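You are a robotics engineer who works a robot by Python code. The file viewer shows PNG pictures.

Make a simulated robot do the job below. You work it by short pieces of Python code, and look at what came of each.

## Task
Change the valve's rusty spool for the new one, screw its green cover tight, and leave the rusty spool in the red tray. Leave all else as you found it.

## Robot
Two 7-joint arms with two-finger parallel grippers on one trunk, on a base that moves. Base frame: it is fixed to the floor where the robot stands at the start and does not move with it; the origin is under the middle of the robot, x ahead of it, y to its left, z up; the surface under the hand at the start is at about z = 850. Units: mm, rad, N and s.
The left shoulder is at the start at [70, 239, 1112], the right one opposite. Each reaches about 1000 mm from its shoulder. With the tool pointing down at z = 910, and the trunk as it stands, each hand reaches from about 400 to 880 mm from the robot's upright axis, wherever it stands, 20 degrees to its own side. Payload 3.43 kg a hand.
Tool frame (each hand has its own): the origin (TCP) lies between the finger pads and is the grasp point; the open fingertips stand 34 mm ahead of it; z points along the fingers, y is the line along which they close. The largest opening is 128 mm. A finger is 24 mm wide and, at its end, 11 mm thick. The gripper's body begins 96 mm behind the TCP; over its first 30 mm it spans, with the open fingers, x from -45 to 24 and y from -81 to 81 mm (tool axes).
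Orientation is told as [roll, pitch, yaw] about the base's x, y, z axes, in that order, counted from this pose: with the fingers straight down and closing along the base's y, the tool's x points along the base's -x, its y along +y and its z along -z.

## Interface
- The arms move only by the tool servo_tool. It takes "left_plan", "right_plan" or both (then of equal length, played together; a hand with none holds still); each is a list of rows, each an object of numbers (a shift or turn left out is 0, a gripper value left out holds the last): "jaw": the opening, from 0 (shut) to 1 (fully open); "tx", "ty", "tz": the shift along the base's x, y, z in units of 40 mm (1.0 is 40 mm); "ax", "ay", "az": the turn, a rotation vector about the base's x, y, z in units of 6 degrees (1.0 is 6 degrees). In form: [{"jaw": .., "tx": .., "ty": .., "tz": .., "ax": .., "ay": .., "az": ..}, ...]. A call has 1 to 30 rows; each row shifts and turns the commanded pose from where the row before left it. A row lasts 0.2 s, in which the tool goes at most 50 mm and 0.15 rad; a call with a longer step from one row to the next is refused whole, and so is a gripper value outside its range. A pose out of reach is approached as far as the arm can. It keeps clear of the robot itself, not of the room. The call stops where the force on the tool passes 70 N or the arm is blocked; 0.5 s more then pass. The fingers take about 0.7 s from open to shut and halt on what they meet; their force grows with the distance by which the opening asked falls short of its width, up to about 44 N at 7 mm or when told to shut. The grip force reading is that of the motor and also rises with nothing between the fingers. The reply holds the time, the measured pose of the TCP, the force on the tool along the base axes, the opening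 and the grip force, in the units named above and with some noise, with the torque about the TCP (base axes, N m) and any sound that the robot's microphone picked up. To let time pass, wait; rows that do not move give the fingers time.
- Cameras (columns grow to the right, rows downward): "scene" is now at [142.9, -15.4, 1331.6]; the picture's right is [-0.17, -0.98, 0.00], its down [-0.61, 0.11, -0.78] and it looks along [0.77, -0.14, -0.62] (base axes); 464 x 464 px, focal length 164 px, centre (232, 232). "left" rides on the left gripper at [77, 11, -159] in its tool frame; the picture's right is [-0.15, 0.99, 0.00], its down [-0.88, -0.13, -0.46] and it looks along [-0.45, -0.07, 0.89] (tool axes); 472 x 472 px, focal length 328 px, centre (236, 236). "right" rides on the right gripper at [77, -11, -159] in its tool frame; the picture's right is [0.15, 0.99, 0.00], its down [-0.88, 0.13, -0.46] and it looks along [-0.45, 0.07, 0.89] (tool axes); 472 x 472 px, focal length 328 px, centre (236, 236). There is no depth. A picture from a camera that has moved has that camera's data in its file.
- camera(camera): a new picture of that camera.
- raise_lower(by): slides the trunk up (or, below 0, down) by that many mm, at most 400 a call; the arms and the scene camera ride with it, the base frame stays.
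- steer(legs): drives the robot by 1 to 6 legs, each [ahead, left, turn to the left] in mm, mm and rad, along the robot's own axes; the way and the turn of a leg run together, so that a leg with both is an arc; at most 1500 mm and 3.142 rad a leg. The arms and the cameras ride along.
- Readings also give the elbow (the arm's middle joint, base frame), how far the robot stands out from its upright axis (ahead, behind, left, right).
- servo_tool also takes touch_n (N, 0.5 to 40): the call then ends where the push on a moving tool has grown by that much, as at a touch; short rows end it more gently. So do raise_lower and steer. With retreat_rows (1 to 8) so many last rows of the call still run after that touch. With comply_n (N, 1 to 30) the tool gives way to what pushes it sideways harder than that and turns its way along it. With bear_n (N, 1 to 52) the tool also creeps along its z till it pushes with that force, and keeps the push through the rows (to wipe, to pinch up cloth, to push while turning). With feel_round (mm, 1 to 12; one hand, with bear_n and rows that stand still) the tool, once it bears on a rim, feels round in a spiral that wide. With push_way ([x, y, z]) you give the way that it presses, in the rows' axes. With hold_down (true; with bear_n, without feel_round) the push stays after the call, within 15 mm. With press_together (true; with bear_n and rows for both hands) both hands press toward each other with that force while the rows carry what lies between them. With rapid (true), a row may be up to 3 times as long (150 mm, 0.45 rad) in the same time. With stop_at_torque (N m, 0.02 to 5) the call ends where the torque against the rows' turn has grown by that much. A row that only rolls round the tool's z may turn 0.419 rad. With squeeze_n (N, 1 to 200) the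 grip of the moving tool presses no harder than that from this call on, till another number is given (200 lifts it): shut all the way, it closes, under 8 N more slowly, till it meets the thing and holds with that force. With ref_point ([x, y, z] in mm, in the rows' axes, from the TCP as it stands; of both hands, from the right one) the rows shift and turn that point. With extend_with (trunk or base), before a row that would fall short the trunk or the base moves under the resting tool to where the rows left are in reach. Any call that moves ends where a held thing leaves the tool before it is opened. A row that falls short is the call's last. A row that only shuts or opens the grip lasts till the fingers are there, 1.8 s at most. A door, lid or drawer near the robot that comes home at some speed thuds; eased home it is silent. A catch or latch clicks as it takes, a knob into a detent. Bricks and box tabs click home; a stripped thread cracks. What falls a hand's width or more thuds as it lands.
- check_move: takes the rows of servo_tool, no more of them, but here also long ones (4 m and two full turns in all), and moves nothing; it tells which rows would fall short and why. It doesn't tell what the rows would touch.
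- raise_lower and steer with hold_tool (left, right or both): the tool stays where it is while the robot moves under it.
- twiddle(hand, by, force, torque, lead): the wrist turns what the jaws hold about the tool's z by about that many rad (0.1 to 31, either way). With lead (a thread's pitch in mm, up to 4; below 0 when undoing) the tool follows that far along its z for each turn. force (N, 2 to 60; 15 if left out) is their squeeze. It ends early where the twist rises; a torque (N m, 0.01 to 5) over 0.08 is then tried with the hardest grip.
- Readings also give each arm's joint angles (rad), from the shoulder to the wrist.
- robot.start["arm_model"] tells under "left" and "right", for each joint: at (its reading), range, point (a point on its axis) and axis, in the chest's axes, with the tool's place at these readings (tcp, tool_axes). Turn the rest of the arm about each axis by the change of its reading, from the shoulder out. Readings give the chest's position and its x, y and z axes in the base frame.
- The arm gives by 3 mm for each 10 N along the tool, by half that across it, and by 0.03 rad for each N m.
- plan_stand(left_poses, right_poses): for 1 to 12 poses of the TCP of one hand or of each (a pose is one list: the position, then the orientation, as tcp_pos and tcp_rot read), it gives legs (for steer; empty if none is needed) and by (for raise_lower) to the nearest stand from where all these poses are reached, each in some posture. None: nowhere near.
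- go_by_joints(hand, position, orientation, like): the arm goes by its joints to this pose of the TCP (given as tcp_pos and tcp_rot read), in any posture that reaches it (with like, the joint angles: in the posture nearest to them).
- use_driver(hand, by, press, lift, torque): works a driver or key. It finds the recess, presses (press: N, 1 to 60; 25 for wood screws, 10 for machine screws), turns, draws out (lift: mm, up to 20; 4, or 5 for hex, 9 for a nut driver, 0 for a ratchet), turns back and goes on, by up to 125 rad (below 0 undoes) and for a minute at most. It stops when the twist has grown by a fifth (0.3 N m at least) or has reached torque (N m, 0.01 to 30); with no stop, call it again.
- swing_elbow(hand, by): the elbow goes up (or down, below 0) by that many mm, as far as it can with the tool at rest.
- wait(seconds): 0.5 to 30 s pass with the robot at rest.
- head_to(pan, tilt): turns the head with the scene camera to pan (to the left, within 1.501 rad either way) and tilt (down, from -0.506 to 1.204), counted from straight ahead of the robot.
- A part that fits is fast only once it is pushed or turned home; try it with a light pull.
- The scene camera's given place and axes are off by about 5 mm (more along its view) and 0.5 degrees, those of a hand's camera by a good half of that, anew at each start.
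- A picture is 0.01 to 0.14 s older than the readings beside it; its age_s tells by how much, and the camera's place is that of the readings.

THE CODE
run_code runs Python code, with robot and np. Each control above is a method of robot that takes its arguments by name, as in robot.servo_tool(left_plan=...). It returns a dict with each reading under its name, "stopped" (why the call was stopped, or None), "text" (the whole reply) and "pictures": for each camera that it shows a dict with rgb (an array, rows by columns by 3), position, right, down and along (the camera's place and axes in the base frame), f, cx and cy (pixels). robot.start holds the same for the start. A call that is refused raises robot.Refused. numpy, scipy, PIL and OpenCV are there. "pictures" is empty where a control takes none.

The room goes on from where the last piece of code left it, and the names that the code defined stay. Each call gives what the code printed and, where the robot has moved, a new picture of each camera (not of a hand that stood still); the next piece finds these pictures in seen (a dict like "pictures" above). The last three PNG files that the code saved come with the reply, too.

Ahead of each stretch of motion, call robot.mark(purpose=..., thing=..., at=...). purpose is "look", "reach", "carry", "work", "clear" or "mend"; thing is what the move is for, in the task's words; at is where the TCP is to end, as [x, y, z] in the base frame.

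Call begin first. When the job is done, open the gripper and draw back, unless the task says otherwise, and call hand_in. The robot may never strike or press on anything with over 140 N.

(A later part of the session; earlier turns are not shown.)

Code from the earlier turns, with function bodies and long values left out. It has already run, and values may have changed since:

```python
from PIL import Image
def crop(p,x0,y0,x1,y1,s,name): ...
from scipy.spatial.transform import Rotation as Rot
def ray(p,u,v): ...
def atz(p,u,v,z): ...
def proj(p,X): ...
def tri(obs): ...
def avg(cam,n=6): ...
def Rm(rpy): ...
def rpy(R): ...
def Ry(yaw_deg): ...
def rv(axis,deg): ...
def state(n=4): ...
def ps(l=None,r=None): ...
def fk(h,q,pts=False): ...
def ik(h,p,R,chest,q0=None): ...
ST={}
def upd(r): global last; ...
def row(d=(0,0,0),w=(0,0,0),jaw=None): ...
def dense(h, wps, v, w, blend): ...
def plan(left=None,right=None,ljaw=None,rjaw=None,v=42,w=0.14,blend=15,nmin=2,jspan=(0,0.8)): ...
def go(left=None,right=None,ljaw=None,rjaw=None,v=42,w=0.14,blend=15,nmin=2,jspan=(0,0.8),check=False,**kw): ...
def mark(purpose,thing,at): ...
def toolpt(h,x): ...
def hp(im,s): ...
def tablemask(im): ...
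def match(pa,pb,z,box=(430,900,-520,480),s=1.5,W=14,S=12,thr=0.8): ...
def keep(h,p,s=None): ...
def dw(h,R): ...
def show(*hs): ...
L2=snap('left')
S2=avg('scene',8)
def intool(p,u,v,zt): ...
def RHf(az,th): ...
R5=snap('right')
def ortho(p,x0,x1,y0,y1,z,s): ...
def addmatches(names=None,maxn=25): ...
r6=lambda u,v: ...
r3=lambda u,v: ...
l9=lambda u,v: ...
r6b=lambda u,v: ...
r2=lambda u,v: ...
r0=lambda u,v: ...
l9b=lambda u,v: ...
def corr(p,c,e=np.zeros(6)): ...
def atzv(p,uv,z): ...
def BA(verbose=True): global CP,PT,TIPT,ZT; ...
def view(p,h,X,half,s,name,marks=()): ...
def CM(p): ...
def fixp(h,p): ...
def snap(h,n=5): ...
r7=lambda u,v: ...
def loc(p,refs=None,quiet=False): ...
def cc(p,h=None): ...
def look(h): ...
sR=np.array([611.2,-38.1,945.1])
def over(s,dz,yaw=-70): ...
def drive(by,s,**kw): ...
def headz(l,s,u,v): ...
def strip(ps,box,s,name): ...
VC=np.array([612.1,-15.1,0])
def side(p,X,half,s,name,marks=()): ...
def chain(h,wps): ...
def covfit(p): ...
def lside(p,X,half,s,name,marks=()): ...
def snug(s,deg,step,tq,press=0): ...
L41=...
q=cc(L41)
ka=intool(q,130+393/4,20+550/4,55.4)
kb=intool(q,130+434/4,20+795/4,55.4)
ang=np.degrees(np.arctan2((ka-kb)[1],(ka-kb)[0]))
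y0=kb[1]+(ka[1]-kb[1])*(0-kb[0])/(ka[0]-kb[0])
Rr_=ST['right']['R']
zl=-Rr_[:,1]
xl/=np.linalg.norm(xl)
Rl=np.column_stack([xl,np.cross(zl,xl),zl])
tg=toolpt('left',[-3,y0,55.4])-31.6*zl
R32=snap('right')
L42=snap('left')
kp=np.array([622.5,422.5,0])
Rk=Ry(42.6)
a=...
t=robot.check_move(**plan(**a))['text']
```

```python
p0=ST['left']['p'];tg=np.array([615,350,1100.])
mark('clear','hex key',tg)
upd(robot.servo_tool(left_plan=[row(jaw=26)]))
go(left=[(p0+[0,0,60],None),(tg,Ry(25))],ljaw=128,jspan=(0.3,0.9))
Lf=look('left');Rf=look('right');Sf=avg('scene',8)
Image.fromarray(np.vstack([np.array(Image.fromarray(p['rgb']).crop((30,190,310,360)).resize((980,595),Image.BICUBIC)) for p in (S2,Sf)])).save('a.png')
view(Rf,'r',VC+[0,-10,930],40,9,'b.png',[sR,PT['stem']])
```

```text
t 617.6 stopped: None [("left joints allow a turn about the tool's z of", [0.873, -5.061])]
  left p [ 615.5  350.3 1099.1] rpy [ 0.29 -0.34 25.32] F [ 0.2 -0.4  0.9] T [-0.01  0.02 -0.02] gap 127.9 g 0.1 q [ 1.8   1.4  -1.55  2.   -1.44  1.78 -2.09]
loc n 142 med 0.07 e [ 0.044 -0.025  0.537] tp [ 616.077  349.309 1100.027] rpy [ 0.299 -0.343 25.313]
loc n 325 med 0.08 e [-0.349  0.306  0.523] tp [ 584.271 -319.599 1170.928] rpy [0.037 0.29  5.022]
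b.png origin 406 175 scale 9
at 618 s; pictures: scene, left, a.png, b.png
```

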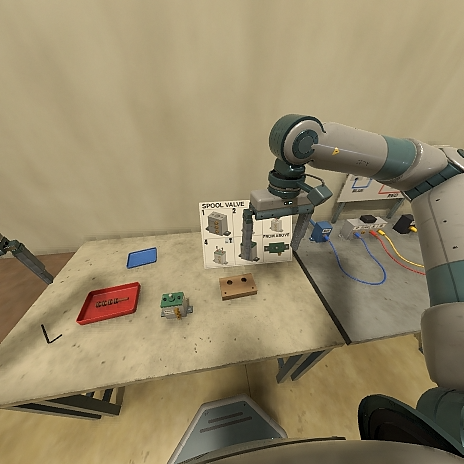

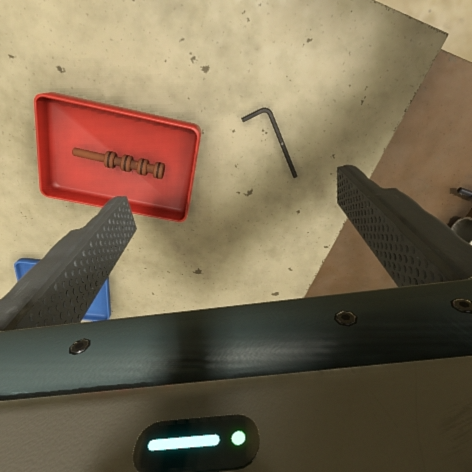

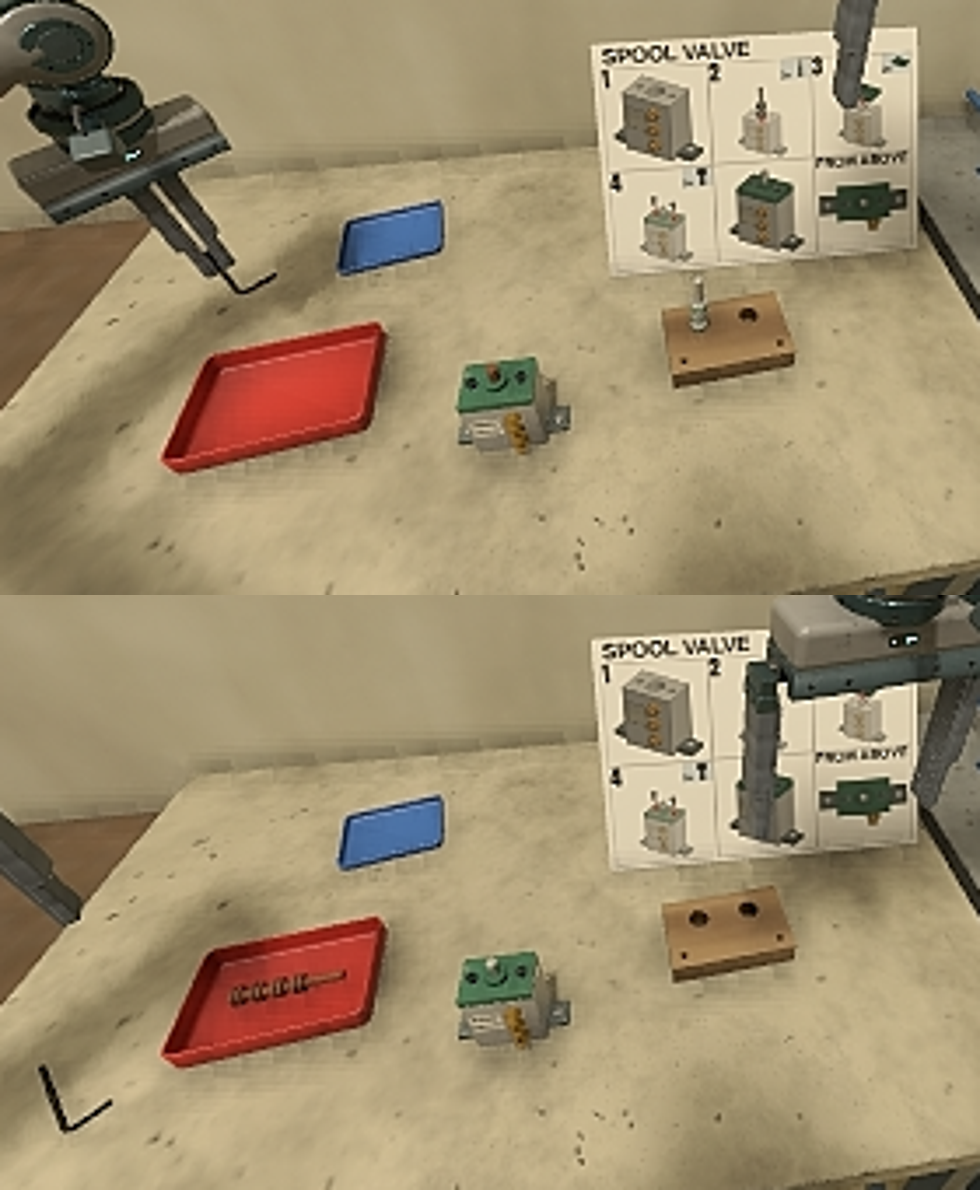

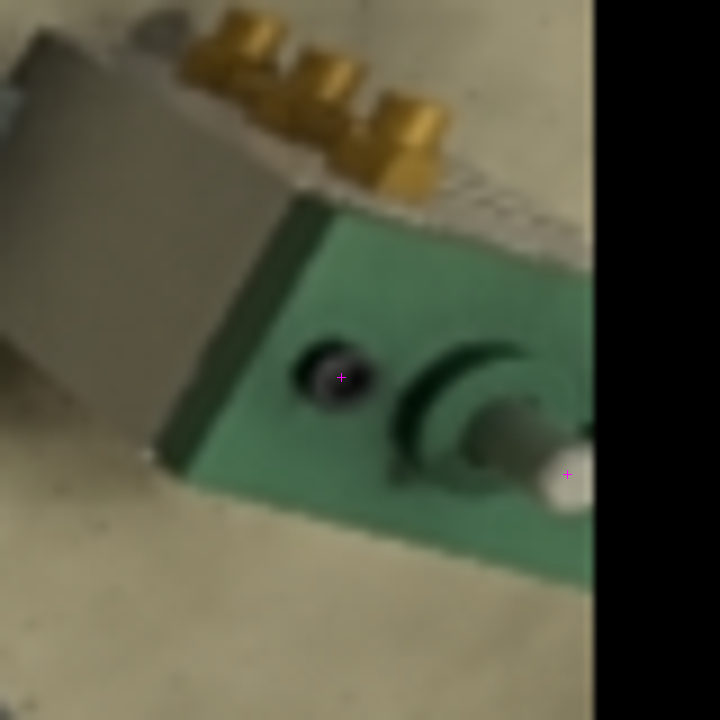

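Request:
hand_in()

```text
Handed in.
```

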